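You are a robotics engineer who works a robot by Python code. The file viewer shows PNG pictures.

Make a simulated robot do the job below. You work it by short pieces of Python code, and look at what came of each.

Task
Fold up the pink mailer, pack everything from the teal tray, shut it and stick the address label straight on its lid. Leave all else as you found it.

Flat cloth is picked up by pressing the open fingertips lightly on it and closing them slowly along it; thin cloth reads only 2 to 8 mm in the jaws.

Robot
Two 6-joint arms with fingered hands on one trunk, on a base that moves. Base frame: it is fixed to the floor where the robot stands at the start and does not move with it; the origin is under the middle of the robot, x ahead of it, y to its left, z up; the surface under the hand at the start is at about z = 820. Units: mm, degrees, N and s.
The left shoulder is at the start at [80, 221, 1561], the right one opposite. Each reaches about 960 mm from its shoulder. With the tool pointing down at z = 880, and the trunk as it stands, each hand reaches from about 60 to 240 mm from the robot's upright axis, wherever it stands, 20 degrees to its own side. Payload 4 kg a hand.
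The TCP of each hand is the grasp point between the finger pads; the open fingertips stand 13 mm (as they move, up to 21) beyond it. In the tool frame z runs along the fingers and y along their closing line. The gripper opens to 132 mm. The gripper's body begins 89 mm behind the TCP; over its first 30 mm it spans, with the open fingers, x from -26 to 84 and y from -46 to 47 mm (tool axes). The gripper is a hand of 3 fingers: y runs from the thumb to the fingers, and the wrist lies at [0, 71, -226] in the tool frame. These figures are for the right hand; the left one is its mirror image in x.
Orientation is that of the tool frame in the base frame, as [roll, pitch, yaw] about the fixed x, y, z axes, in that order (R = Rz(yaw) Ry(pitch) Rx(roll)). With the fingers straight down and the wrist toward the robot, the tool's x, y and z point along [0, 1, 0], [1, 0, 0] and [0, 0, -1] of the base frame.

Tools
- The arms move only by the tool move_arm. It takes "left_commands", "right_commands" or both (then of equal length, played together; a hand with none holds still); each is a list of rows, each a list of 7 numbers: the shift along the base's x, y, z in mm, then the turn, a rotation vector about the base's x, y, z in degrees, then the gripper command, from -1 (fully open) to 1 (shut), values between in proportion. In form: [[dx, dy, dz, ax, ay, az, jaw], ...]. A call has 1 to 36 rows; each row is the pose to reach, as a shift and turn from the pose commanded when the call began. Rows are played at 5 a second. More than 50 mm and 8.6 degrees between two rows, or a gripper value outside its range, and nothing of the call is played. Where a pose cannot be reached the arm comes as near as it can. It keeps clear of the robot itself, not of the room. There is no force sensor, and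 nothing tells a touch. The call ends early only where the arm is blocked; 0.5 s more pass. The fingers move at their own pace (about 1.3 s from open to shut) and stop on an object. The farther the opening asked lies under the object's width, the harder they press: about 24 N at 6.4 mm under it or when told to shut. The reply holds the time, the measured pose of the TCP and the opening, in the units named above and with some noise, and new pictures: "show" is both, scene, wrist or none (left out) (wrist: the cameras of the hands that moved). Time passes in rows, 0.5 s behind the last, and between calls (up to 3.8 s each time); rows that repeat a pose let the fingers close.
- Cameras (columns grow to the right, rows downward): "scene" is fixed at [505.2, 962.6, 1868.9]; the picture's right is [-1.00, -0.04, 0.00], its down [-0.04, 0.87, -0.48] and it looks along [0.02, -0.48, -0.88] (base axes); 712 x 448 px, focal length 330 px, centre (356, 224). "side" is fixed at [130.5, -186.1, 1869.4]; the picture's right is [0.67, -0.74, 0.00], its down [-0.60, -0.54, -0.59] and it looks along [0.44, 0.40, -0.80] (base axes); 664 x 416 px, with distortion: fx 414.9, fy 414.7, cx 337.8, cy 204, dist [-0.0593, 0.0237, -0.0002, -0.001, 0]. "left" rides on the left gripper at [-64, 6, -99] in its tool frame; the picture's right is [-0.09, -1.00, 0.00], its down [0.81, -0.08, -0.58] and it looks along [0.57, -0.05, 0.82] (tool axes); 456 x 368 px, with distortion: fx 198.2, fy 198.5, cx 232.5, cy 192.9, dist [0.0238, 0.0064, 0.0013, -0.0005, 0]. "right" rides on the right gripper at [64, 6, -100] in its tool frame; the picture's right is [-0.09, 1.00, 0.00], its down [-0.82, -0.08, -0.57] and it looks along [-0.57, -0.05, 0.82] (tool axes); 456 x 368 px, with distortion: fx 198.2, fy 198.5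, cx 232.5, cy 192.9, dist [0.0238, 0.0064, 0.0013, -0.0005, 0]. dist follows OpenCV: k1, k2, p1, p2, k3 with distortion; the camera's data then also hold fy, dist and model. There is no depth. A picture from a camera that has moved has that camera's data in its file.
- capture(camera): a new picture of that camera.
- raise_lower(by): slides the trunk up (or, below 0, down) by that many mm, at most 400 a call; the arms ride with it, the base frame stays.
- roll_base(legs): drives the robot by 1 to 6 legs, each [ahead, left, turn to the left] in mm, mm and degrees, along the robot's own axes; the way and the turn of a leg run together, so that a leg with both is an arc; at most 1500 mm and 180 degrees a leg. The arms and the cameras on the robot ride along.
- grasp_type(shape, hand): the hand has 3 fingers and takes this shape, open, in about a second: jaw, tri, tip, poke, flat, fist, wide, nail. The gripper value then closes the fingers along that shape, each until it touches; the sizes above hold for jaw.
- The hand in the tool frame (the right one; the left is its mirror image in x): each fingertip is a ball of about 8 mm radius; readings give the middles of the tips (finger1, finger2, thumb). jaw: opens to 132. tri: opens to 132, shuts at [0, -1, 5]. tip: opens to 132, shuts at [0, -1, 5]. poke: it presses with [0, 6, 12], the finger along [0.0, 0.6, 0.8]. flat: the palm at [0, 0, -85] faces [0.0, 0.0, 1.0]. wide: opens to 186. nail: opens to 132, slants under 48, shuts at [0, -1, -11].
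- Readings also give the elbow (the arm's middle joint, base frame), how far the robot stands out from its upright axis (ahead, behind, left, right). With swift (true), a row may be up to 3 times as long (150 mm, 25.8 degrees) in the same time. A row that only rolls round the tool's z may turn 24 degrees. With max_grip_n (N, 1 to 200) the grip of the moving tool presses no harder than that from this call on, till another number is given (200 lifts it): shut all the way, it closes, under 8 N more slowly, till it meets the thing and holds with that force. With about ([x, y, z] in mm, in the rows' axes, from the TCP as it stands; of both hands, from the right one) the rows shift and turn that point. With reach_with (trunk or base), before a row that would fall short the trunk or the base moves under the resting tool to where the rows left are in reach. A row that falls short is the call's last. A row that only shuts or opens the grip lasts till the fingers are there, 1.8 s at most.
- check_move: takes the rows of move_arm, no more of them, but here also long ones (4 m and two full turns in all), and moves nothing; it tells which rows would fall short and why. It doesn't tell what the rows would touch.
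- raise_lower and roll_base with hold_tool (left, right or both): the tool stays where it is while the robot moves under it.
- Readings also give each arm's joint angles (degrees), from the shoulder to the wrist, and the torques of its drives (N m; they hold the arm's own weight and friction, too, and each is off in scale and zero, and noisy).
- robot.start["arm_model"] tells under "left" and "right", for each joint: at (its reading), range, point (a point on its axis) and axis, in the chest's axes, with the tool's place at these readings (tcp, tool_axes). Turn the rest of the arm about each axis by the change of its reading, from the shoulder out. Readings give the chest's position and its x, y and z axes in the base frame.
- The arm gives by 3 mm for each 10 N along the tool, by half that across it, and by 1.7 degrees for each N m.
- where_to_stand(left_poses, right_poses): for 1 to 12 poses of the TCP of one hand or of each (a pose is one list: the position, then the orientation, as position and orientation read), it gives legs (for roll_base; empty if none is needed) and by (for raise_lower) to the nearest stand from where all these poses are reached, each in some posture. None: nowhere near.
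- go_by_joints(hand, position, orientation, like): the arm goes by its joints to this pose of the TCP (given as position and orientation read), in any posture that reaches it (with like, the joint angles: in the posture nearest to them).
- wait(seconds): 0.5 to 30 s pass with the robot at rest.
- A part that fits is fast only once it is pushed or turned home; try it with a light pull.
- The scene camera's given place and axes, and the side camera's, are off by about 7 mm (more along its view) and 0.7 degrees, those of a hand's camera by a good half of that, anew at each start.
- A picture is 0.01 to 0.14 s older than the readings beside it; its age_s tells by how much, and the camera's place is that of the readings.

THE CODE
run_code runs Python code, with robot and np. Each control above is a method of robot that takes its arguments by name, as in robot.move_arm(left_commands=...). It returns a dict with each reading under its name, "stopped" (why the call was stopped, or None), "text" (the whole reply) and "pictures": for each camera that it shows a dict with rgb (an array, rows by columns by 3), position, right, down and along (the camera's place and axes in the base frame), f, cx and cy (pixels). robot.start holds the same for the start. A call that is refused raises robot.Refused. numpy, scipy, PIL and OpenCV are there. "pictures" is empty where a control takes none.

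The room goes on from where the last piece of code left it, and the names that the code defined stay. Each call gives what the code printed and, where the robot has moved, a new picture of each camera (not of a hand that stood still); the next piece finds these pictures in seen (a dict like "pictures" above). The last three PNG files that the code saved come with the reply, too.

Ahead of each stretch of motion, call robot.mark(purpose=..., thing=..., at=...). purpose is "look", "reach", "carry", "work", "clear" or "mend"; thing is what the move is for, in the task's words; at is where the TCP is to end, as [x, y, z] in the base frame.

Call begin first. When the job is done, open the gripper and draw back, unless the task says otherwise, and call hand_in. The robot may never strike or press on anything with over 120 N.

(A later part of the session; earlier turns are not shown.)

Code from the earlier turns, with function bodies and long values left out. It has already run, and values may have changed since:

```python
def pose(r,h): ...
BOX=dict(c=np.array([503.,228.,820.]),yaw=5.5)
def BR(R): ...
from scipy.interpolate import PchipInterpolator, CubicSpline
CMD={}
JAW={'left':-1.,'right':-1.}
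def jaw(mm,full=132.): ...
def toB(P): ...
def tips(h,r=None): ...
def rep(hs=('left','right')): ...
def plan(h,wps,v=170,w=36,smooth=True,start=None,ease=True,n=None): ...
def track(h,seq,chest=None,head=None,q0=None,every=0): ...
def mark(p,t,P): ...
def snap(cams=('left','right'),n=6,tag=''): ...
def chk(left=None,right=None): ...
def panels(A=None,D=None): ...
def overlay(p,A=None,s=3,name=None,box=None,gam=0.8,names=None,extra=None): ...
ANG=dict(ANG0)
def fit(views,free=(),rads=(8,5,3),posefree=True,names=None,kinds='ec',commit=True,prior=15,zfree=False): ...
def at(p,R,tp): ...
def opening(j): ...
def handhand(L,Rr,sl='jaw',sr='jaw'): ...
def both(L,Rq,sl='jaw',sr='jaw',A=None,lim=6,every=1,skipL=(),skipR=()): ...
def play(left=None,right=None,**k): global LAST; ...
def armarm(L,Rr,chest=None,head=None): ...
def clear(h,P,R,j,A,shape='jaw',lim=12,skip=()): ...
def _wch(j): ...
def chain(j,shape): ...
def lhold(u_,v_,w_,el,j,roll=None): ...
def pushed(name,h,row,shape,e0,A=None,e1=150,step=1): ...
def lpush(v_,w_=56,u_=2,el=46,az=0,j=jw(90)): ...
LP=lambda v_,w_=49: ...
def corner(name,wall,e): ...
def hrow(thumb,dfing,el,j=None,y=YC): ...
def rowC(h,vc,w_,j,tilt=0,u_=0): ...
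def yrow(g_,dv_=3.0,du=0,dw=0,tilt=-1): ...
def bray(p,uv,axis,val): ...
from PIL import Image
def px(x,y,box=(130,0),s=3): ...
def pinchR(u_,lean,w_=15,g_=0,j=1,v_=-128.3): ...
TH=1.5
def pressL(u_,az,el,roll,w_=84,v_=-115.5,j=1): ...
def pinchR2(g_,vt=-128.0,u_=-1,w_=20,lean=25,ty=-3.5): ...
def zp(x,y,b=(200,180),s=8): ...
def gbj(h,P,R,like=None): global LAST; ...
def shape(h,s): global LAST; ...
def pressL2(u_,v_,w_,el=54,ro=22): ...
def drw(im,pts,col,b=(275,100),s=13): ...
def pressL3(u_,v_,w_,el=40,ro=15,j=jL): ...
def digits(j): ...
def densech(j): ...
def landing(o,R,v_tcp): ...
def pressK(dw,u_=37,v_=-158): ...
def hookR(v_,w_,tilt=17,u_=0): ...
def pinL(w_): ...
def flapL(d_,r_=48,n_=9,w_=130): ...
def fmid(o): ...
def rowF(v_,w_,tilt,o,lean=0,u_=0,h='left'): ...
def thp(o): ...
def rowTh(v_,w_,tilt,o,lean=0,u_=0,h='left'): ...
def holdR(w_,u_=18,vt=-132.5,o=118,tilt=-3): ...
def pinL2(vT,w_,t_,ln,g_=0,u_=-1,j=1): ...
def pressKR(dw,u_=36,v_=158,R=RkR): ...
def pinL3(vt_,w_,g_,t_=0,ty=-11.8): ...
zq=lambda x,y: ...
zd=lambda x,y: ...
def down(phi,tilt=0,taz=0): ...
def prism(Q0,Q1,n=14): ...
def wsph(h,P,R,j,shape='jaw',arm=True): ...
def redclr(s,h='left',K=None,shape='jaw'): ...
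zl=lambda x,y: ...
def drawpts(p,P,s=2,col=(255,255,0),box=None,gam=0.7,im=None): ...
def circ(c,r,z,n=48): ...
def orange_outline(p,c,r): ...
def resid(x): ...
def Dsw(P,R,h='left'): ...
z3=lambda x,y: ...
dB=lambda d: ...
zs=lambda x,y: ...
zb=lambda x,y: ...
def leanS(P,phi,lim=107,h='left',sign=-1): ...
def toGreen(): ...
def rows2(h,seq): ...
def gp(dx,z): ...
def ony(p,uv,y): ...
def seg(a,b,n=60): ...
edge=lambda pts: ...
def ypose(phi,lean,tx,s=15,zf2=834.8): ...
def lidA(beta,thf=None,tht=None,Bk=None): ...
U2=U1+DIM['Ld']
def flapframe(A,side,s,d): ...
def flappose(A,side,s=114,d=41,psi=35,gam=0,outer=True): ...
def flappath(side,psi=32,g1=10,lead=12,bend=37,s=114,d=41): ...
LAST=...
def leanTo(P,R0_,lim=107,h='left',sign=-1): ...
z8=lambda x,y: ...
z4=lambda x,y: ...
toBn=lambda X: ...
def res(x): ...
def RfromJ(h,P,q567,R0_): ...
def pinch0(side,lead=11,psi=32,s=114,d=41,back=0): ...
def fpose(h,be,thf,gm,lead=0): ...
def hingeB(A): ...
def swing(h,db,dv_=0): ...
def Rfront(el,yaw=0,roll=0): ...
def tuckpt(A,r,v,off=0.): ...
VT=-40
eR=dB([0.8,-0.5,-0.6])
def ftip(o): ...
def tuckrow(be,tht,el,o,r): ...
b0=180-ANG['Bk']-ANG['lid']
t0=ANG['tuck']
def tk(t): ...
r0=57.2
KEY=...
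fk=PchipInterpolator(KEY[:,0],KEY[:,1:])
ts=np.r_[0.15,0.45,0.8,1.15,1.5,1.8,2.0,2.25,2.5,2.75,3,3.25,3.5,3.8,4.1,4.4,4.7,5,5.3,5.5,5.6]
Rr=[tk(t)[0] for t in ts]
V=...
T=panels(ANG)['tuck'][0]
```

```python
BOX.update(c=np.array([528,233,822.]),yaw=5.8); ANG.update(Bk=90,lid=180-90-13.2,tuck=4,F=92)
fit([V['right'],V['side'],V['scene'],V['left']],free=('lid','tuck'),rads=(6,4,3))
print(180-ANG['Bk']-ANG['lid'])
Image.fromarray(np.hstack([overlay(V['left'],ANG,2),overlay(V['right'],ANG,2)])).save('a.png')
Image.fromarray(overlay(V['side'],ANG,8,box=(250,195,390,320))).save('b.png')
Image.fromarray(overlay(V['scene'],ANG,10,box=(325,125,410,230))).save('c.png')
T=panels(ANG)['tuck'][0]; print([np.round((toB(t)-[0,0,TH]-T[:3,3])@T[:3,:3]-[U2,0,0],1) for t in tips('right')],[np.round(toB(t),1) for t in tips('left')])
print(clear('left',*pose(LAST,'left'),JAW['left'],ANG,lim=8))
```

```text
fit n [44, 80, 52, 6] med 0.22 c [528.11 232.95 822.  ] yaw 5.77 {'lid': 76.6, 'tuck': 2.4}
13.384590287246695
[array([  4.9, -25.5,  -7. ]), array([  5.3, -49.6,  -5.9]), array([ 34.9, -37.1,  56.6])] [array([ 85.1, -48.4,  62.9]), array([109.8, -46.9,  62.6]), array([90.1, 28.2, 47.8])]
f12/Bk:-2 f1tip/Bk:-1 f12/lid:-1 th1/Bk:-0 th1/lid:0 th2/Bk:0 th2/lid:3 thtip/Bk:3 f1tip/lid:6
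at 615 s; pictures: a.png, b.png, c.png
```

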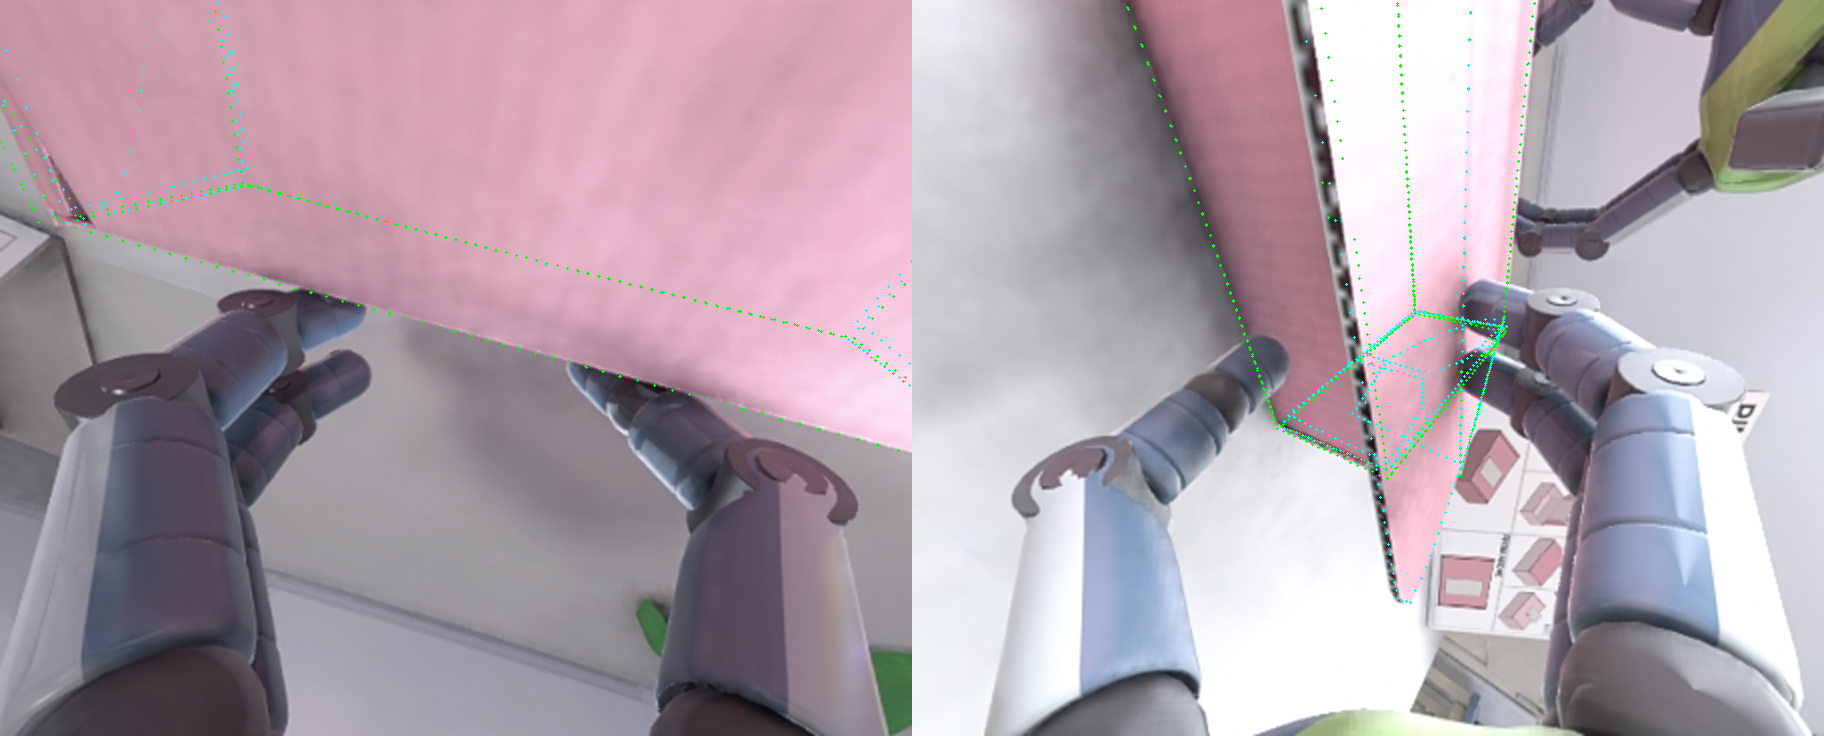

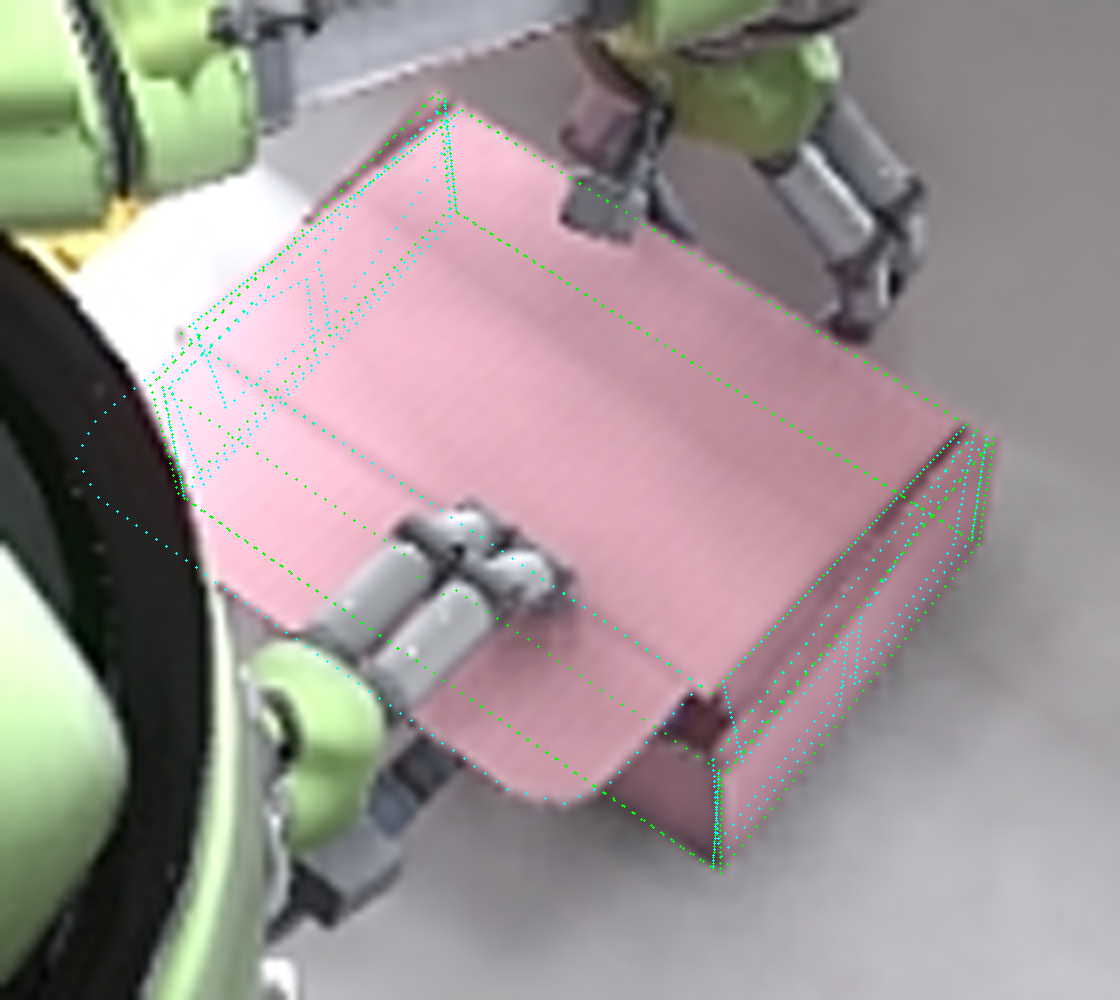

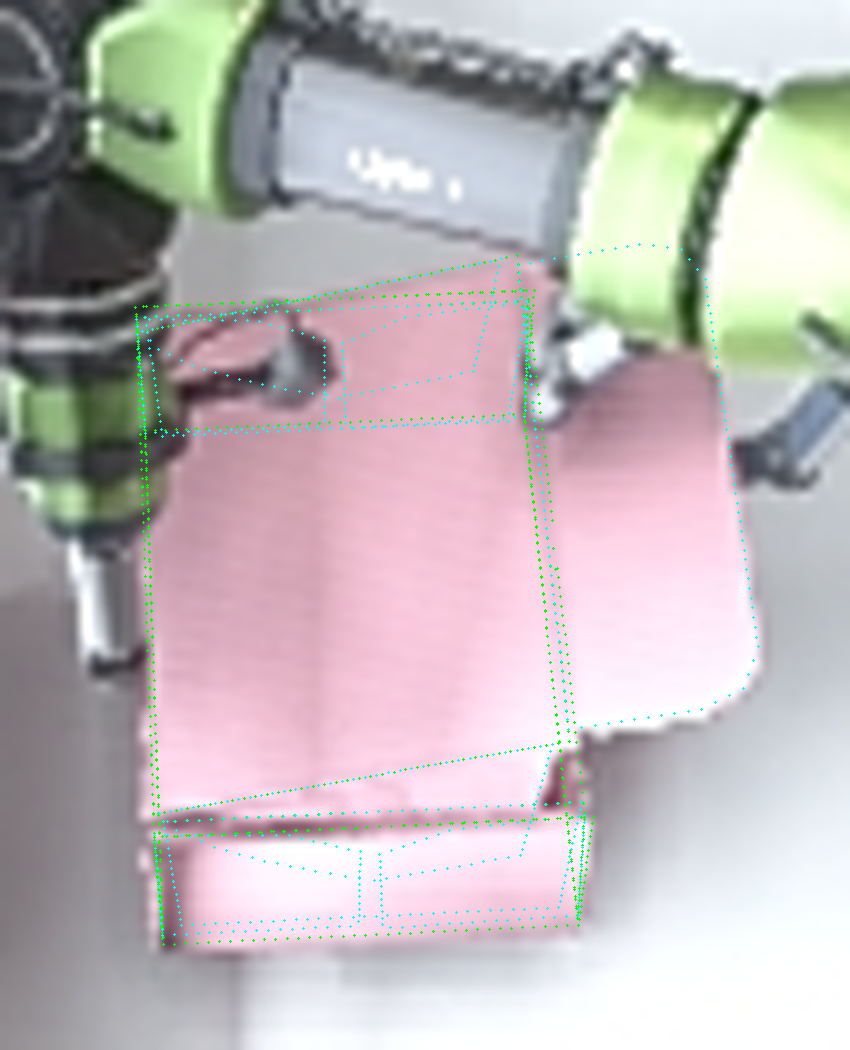

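```python
eR=dB([1.2,-1.0,-0.3]); b0=180-ANG['Bk']-ANG['lid']; t0=ANG['tuck']
def pinrow(be,tht,el,r,j=1.0,dr=0):
    A=lidA(be,87.5,tht); P,R=at(tuckpt(A,r+dr,VT),Rfront(el),(0,-0.8,4.3)); return (P-eR,R,j),A
P0,R0_=CMD['right']; Pn,Rn,_=pinrow(b0+0.8,t0,9,56)[0]
R1=plan('right',[(P0+dB([-14,0,12]),BR(Rfront(30)),jaw(46)),(Pn+dB([0,0,-3]),BR(Rfront(12)),jaw(26)),(Pn,Rn,jaw(18))],v=90,w=30)+[(Pn,Rn,1.0)]
both(None,R1,lim=7,skipL=('Bk','lid'))
K2=np.array([[0,b0+0.8,t0,9,56,0],[1,26,t0,16,56,1],[2,40,4,22,55.5,0.5],[3,41,26,17,54.5,0],[4,41,50,5,53,0],[5,40.5,71,-7,51.5,0],[5.8,40,87,-15,50.5,0]])
f2=PchipInterpolator(K2[:,0],K2[:,1:]); ts=np.r_[0.15,np.linspace(0.45,5.5,17),5.7,5.8]
R2=[pinrow(*f2(t)[:4],1.0,f2(t)[4])[0] for t in ts]
for t in (2,3,4,5,5.8):
    s,A=pinrow(*f2(t)[:4]); print(t,np.round(toB(s[0]),1),clear('right',s[0]+eR,*s[1:],A,lim=14))
track('right',R1+R2,every=6); print(min(armarm(CMD['left'],s) for s in R1+R2)); ok=chk(None,R1+R2)
```

```text
hand-hand min (93, 'cam', 'f1tip') row 0 of 7
  right 0 f2tip/tuck:-0 f1tip/tuck:-0 f22/tuck:3 f12/tuck:3
  right 1 f1tip/tuck:5 f2tip/tuck:5
  right 5 thtip/tuck:6
  right 6 thtip/tuck:-3 th2/tuck:-1 f1tip/tuck:2 f2tip/tuck:2 f12/tuck:4 f22/tuck:4
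2 [-86.2 -39.  205. ] thtip/tuck:-1 f1tip/tuck:-1 f2tip/tuck:-1 f12/tuck:-0 f22/tuck:-0 th2/tuck:2 f11/tuck:14 f21/tuck:14
3 [-92.7 -39.  188.2] thtip/tuck:-1 f1tip/tuck:-0 f2tip/tuck:-0 th2/tuck:1 f12/tuck:2 f22/tuck:2
4 [-93. -39. 165.] f1tip/tuck:-1 f2tip/tuck:-1 thtip/tuck:-1 th2/tuck:-0 f12/tuck:2 f22/tuck:2 th1/tuck:12
5 [-86.3 -39.  145.2] th2/tuck:-2 f1tip/tuck:-1 f2tip/tuck:-1 thtip/tuck:-1 f12/tuck:2 f22/tuck:2 th1/tuck:9
5.8 [-77.4 -39.  132.7] th2/tuck:-4 f1tip/tuck:-2 f2tip/tuck:-2 thtip/tuck:-2 f12/tuck:2 f22/tuck:2 th1/tuck:7
right 0 [-49. -24. 114. -13. -80.  51.] m 33
right 6 [-68. -29. 109. -41. -68.  80.] m 37
right 12 [-52. -26. 127. -22. -83.  51.] m 20
right 18 [-59. -29. 118. -35. -70.  65.] m 29
right 24 [-62. -24.  94. -69. -56.  97.] m 42
right 26 [-61. -23.  90. -74. -55. 101.] m 43
right 27 rows, margin 18.7 max step 7.1 end [-61. -23.  90. -74. -55. 101.]
174
check: ok
at 615 s; pictures: scene, side
```

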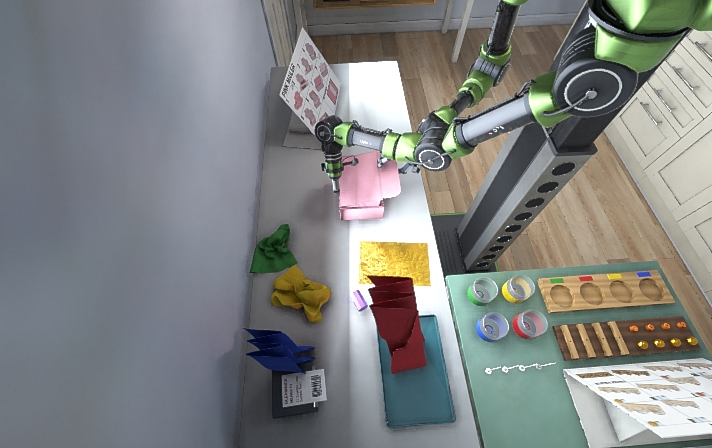

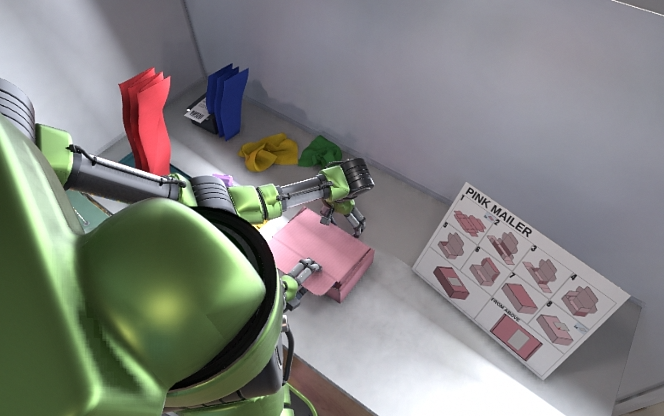

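```python
K2[:,4]=[56,56,56,55.5,55,55,55]; f2=PchipInterpolator(K2[:,0],K2[:,1:])
R2=[pinrow(*f2(t)[:4],1.0,f2(t)[4])[0] for t in ts]
mark('mend','tuck of the lid',Pn)
if play(None,R1,max_grip_n=18):
    rep(('right',)); V=snap(('right',),3); ANG.update(lidA(b0+0.8,87.5,t0)); Image.fromarray(overlay(V['right'],ANG,3)).save('a.png')
```

```text
t 617.6 stopped None chest [48.3, 199.7, 1492.1]
right tcpB [-125.1  -39.6  124.1] err [ 1.9 -0.6  0. ] [ 0.3  0.1 -0.2] open 8.1 jaw
   tips tool [[12.2, 9.3, 4.4], [-11.5, 9.2, 4.4], [-0.5, -5.9, 0.6]] 
   tips box [[-119.3, -27.4, 132.7], [-119.4, -51.1, 132.4], [-125.5, -40.0, 118.2]]
   q [-68.8, -29.7, 0.0, 109.9, -41.1, -68.6, 80.5] tau [-0.71, -0.75, 0.13, 6.75, -0.48, -0.03, 0.05]
at 618 s; pictures: scene, right, side, a.png
```

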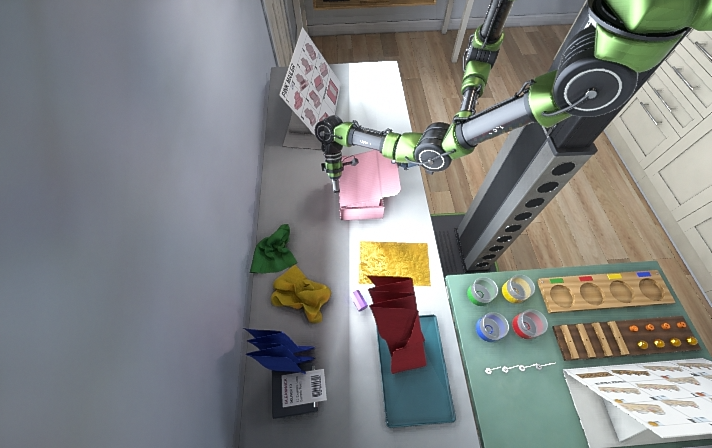

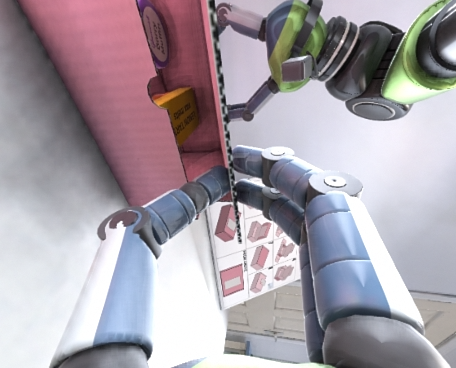

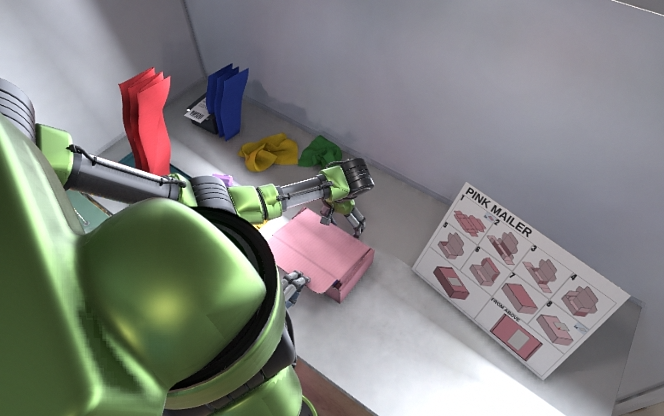

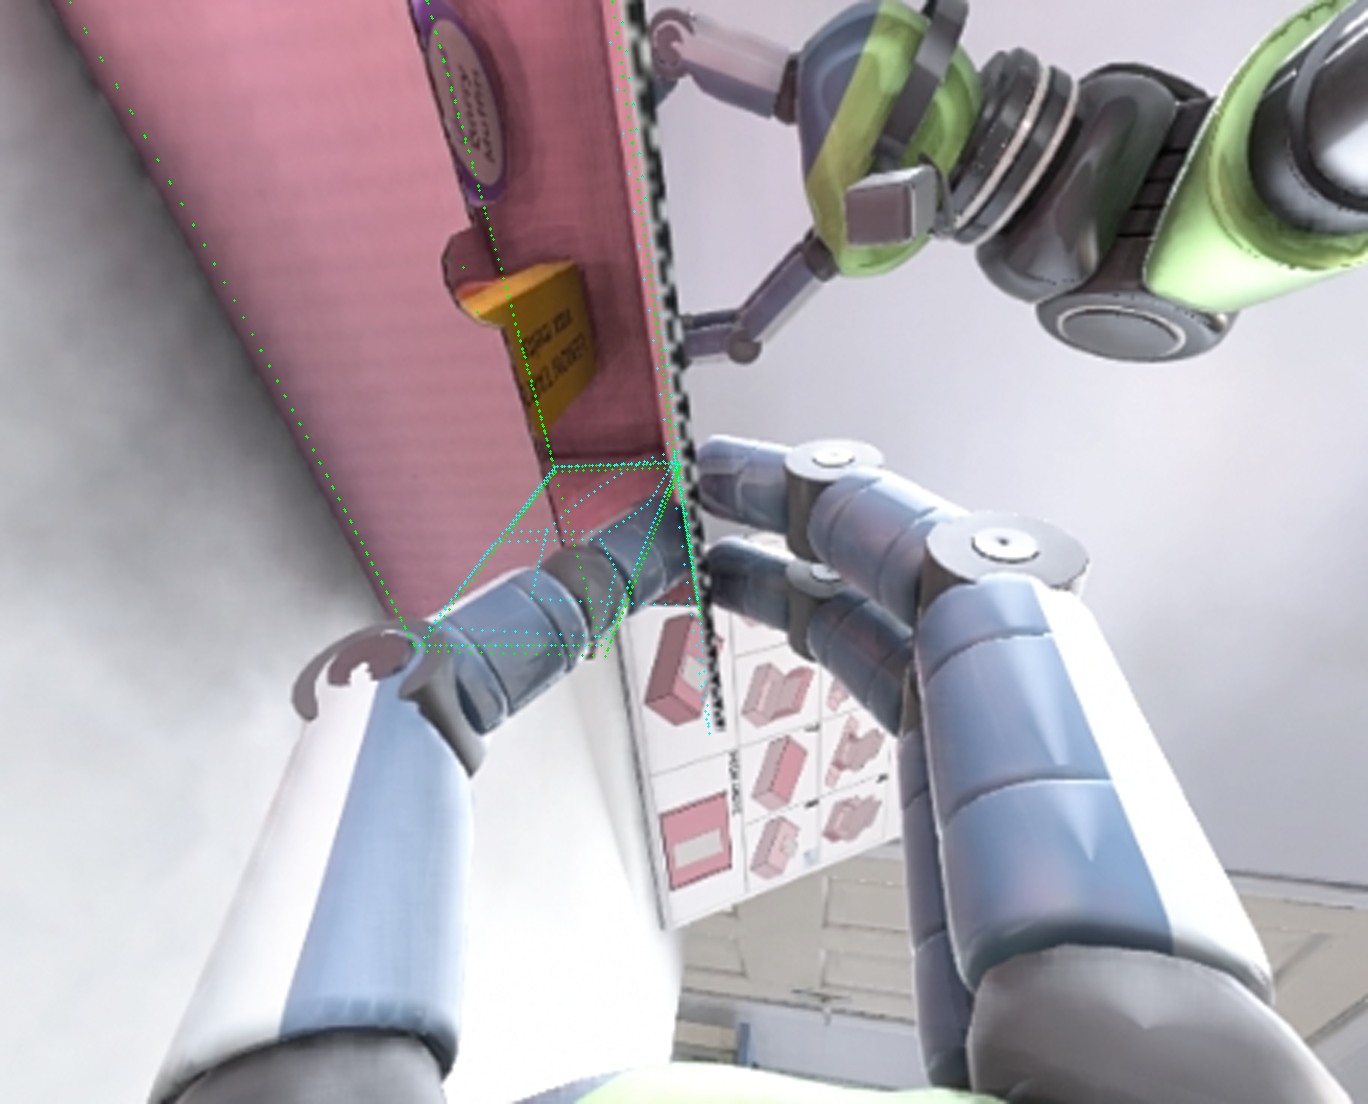

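```python
mark('work','tuck of the lid',R2[-1][0]); play(None,R2); rep()
ANG.update(lidA(40,87.5,87)); V=snap(('left','right','scene','side'),6)
Image.fromarray(overlay(V['right'],ANG,3)).save('a.png')
Image.fromarray(overlay(V['side'],ANG,8,box=(250,195,390,320))).save('b.png')
Image.fromarray(overlay(V['scene'],ANG,10,box=(325,125,410,230))).save('c.png')
```

```text
t 622.1 stopped None chest [47.6, 200.2, 1492.1]
left tcpB [98.1 -8.7 61.4] err [ 5.   1.3 -2.1] [ 0.1 -0.4  0.5] open 59.9 jaw
   tips tool [[-12.2, 37.8, 5.2], [12.6, 38.6, 5.4], [0.5, -39.5, 4.3]] 
   tips box [[90.0, -47.8, 64.1], [114.8, -46.0, 64.2], [94.7, 28.9, 49.0]]
   q [-28.2, 32.4, 0.0, 51.2, -23.5, -99.1, -56.0] tau [-6.0, 12.63, -1.62, 4.28, 1.8, -2.57, -1.53]
right tcpB [-84.5 -39.5 131.5] err [-4.1 -0.5  2.1] [ 0.1 -0.1 -0.1] open 8.3 jaw
   tips tool [[12.4, 14.0, 6.6], [-12.2, 13.7, 6.0], [1.1, 3.1, -5.2]] 
   tips box [[-81.8, -27.1, 146.8], [-82.3, -51.7, 146.3], [-90.3, -38.4, 133.1]]
   q [-63.4, -23.6, 0.0, 90.3, -74.5, -57.3, 102.8] tau [2.67, 3.52, 0.35, 4.72, 0.54, 0.17, 0.13]
at 622 s; pictures: scene, right, left, side, a.png, b.png, c.png
```

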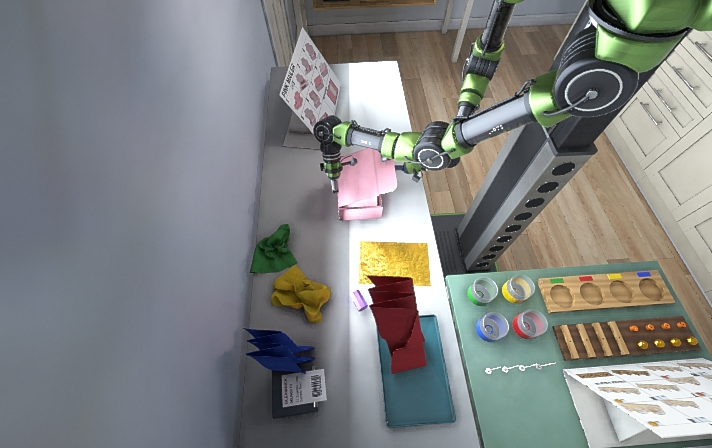

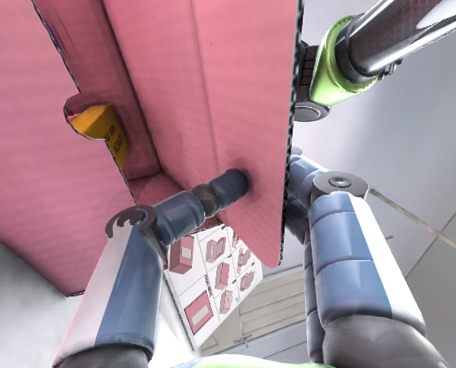

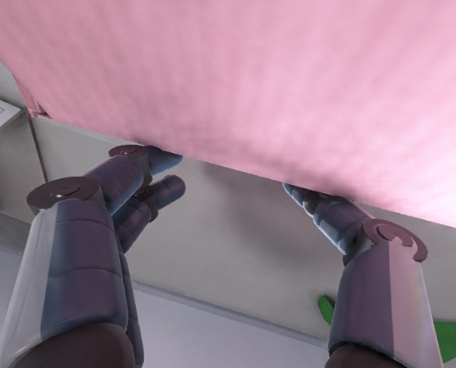

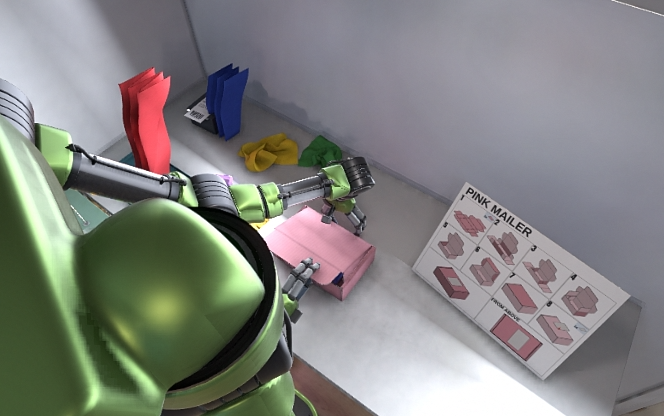

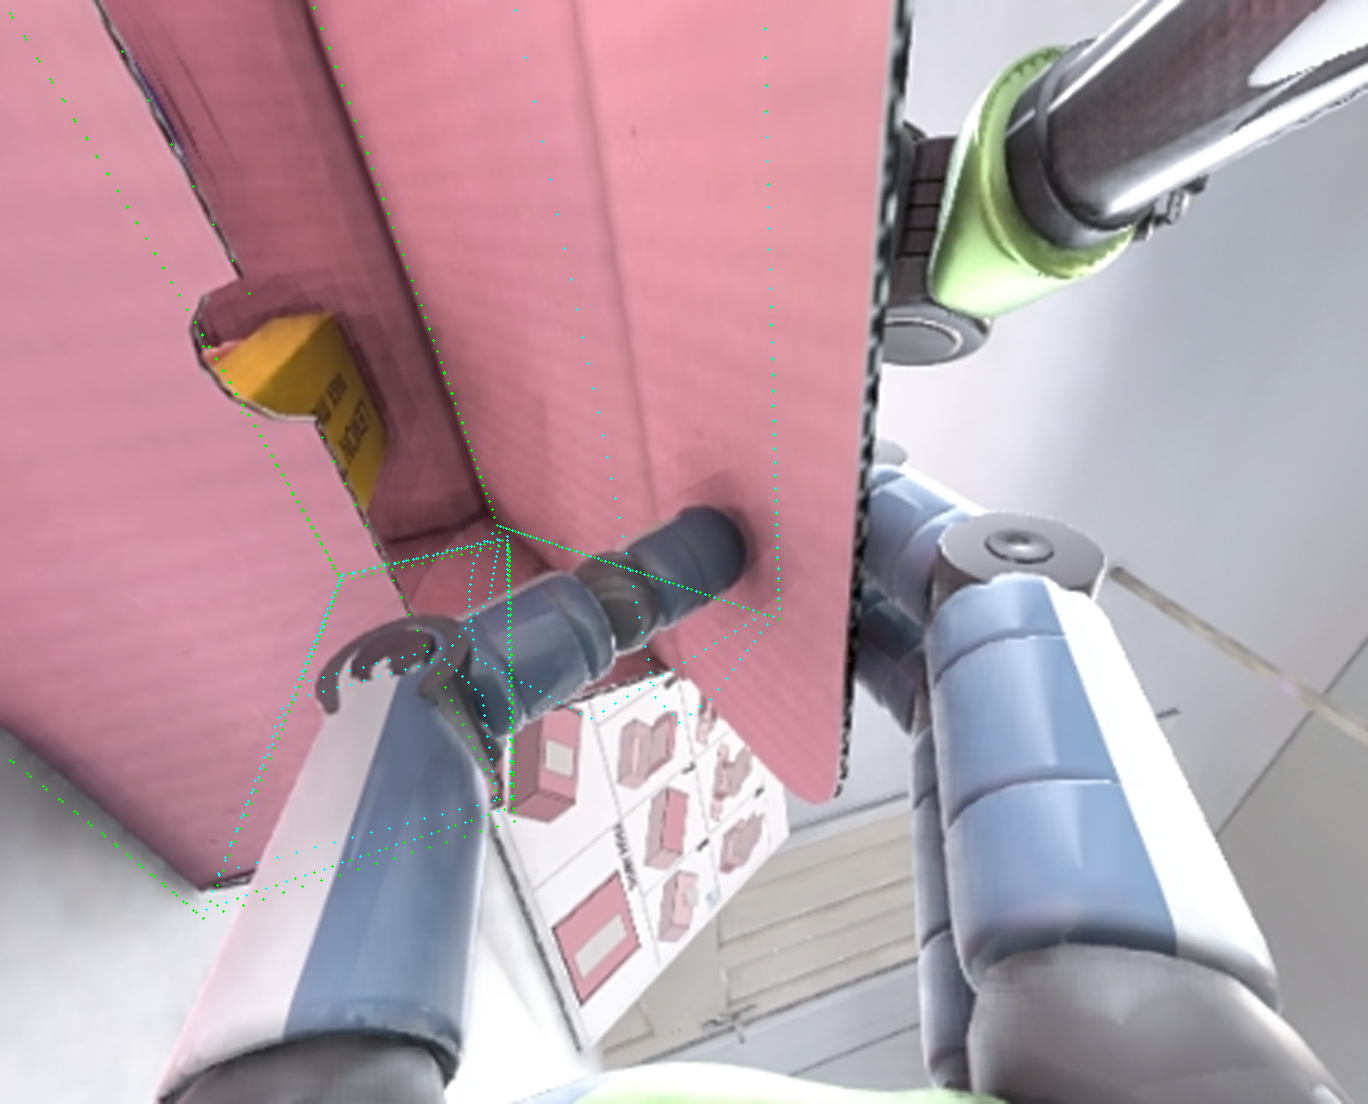

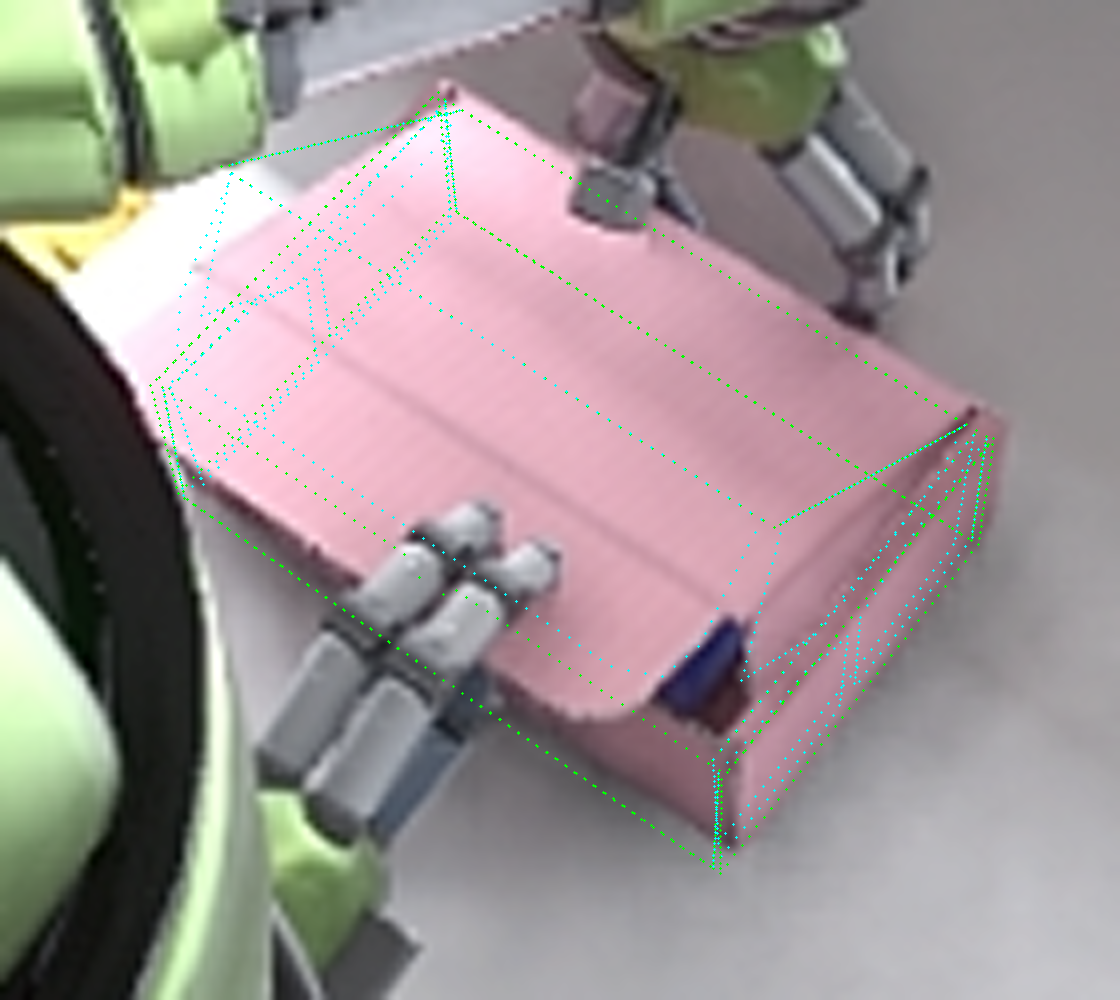

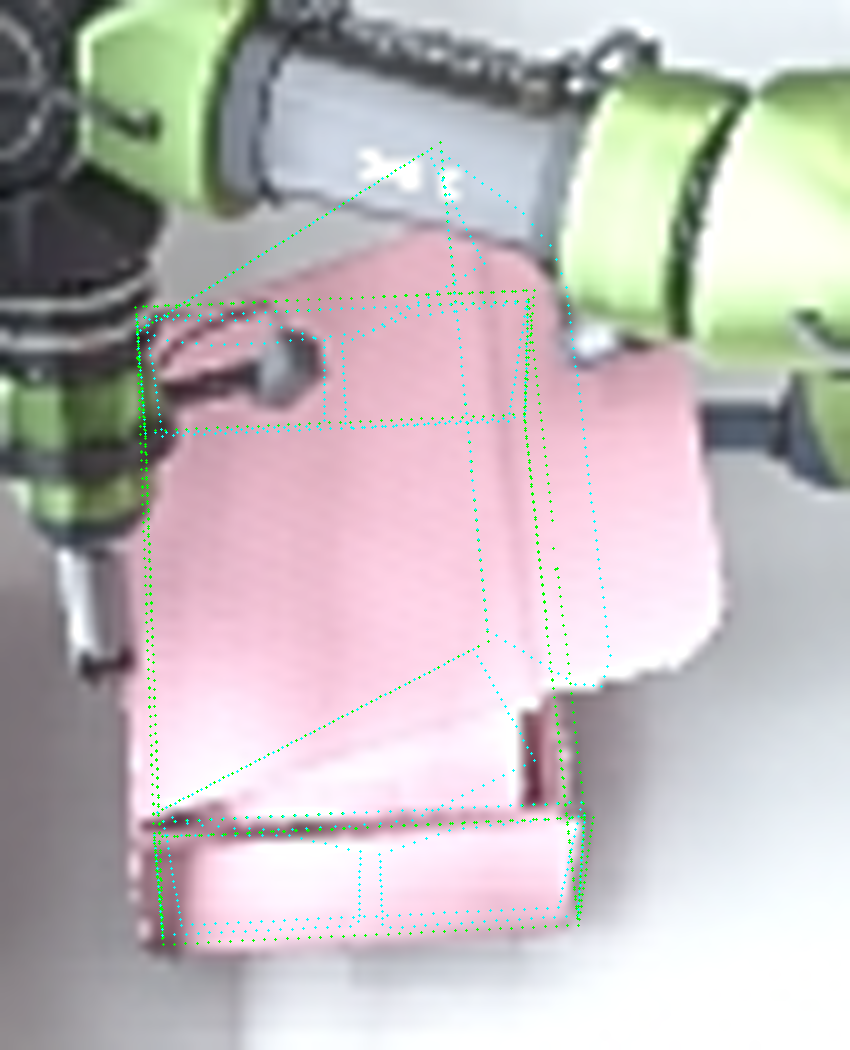

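```python
BOX.update(c=np.array([535,234,822.]),yaw=5.8); ANG.update(Bk=90,lid=180-90-21,tuck=0,F=92)
fit([V['right'],V['side'],V['scene'],V['left']],free=('lid','tuck'),rads=(10,6,4,3))
print(180-ANG['Bk']-ANG['lid'])
Image.fromarray(np.hstack([overlay(V['left'],ANG,2),overlay(V['right'],ANG,2)])).save('a.png')
Image.fromarray(overlay(V['side'],ANG,8,box=(250,195,390,320))).save('b.png')
T=panels(ANG)['tuck'][0]; print([np.round((toB(t)-[0,0,TH]-T[:3,3])@T[:3,:3]-[U2,0,0],1) for t in tips('right')],[np.round(toB(t),1) for t in tips('left')])
```

```text
fit n [27, 110, 42, 5] med 0.20 c [535.16 234.49 822.  ] yaw 5.88 {'lid': 67.1, 'tuck': 7.3}
22.90316766129702
[array([ 32.2, -27.7,  -6.8]), array([ 32.6, -52.3,  -6.2]), array([ 36.8, -39. ,   8.6])] [array([ 82.8, -48.8,  64.1]), array([107.5, -47. ,  64.2]), array([87.5, 27.9, 49. ])]
at 622 s; pictures: a.png, b.png
```

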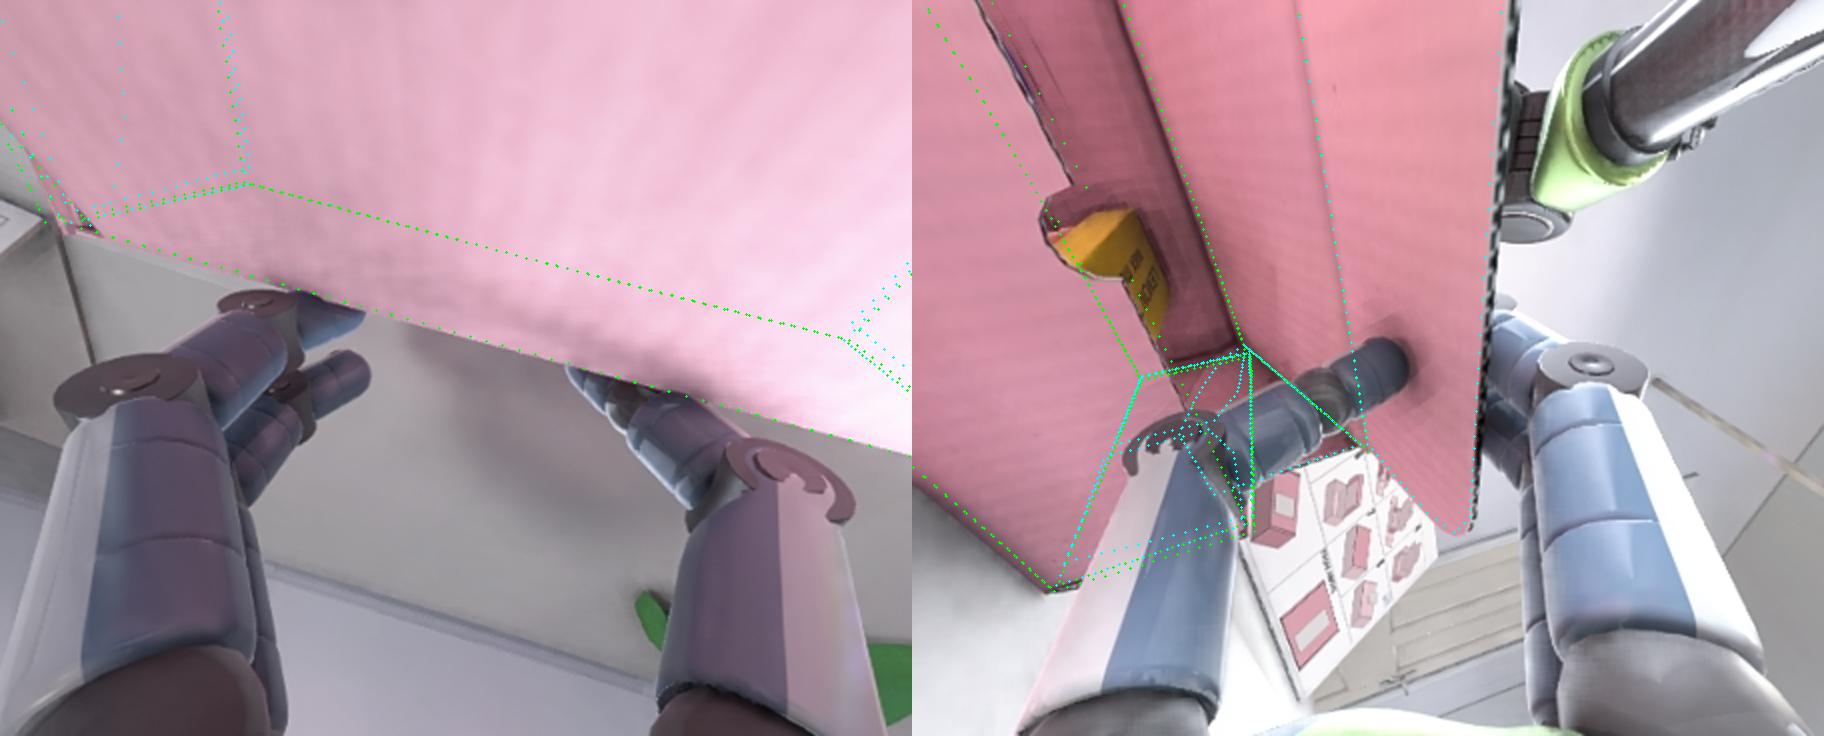

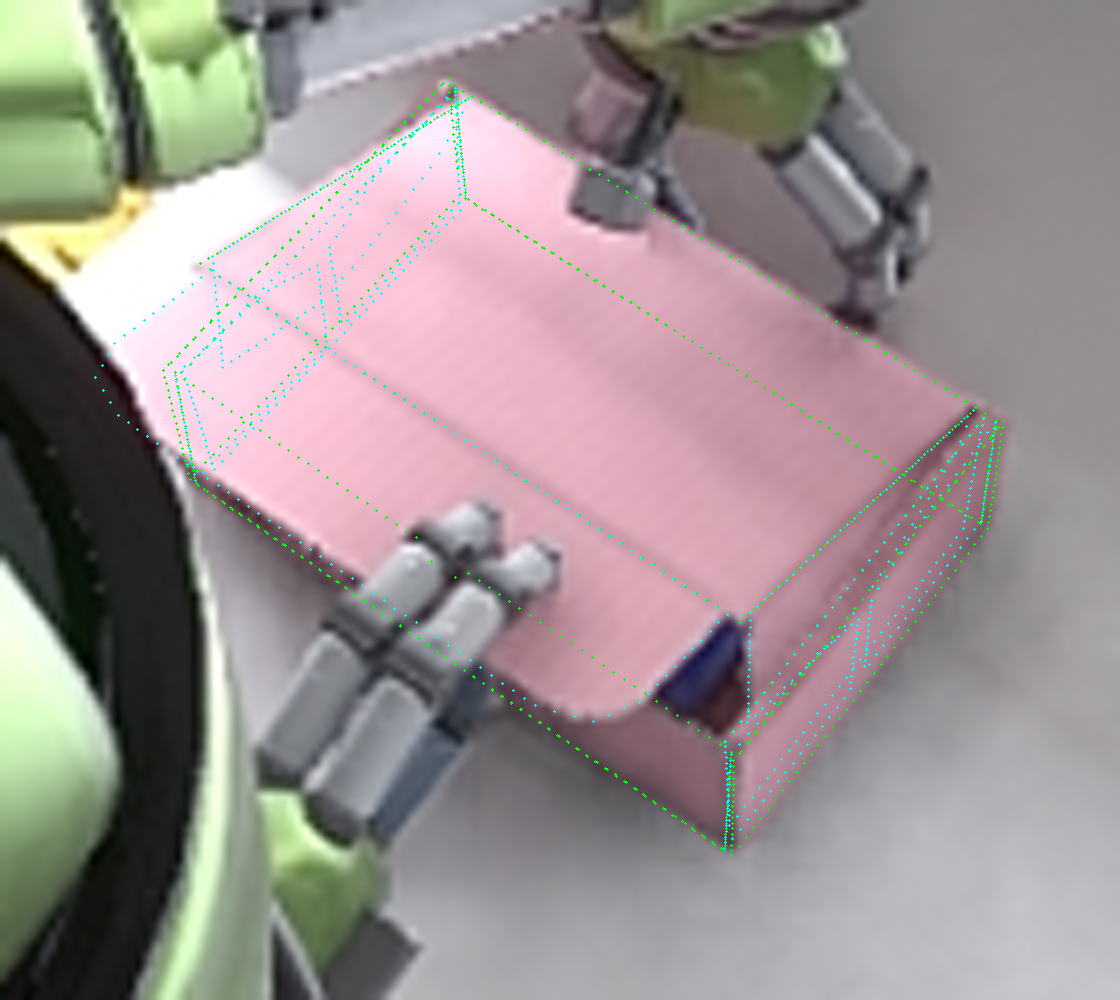

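```python
BOX['c']=BOX['c']+dB([-4,0,0]); ANG.update(tuck=3)
b0=180-ANG['Bk']-ANG['lid']
def fingrow(A,r,off,el,o):
    P,R=at(tuckpt(A,r,VT,off=off),Rfront(el),ftip(o)); return (P-eR,R,jaw(o))
P0,R0_=CMD['right']
R1=[(P0+dB([-7,0,3]),R0_,jaw(22))]
R1+=plan('right',[fingrow(ANG,52,15,0,26),fingrow(ANG,62,17,24,26),fingrow(ANG,60,16,47,24)],v=90,w=38,start=R1[-1])
both(None,R1,lim=7,skipL=('Bk','lid')); track('right',R1); print(min(armarm(CMD['left'],s) for s in R1))
if chk(None,R1):
    mark('mend','tuck of the lid',R1[-1][0]); play(None,R1); rep()
    V=snap(('left','right','scene','side'),6)
    fit([V['right'],V['side'],V['scene'],V['left']],free=('lid','tuck'),rads=(8,5,3)); print(180-ANG['Bk']-ANG['lid'])
    Image.fromarray(np.hstack([overlay(V['left'],ANG,2),overlay(V['right'],ANG,2)])).save('a.png')
    Image.fromarray(overlay(V['side'],ANG,8,box=(250,195,390,320))).save('b.png')
    Image.fromarray(overlay(V['scene'],ANG,10,box=(325,125,410,230))).save('c.png')
```

```text
hand-hand min (90, 'cam', 'f1tip') row 0 of 11
  right 0 f21/tuck:-10 f11/tuck:-10 f22/tuck:-8 f12/tuck:-8 f2tip/tuck:-1 f1tip/tuck:-1
  right 1 f11/tuck:-5 f21/tuck:-5 f22/tuck:-5 f12/tuck:-5 f2tip/tuck:1 f1tip/tuck:1
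  right 2 f22/tuck:2 f12/tuck:2 f2tip/tuck:4 f1tip/tuck:4 f11/tuck:6 f21/tuck:6
  right 3 f22/tuck:6 f12/tuck:6 f1tip/tuck:6 f2tip/tuck:6
  right 4 f1tip/tuck:7 f2tip/tuck:7
  right 9 f1tip/tuck:7 f2tip/tuck:7
right 11 rows, margin 9.8 max step 10.6 end [ -43.  -20.  127.   -2. -105.   43.]
158
check: ok
t 625.0 stopped None chest [48.2, 199.7, 1492.1]
left tcpB [ 90.  -11.8  60.9] err [ 0.1 -0.8 -2.6] [ 0.1 -0.1 -0. ] open 60.4 jaw
   tips tool [[-12.2, 37.8, 5.2], [12.6, 38.6, 5.4], [0.3, -40.3, 4.6]] 
   tips box [[81.5, -50.8, 63.6], [106.3, -49.3, 63.6], [86.6, 26.6, 48.1]]
   q [-28.4, 31.6, 0.0, 52.4, -23.4, -99.7, -56.6] tau [-1.56, 18.55, -1.64, 6.43, -0.27, -0.09, -0.14]
right tcpB [-129.5  -40.8  159.1] err [ 0.2 -1.8  1.1] [ 0.  -0.  -0.2] open 23.6 jaw
   tips tool [[12.2, 19.4, 5.3], [-12.1, 20.1, 4.8], [1.1, -21.9, 5.3]] 
   tips box [[-111.7, -28.7, 168.5], [-111.6, -53.0, 169.3], [-141.9, -39.7, 140.3]]
   q [-43.5, -20.8, 0.0, 128.3, -2.2, -105.3, 43.0] tau [-1.05, 3.6, -0.14, 6.97, -0.16, 0.07, -0.08]
fit n [34, 86, 31, 5] med 0.11 c [524.56 230.92 822.  ] yaw 5.01 {'lid': 65.6, 'tuck': 0.8}
24.447840647805734
at 625 s; pictures: scene, right, left, side, a.png, b.png, c.png
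```

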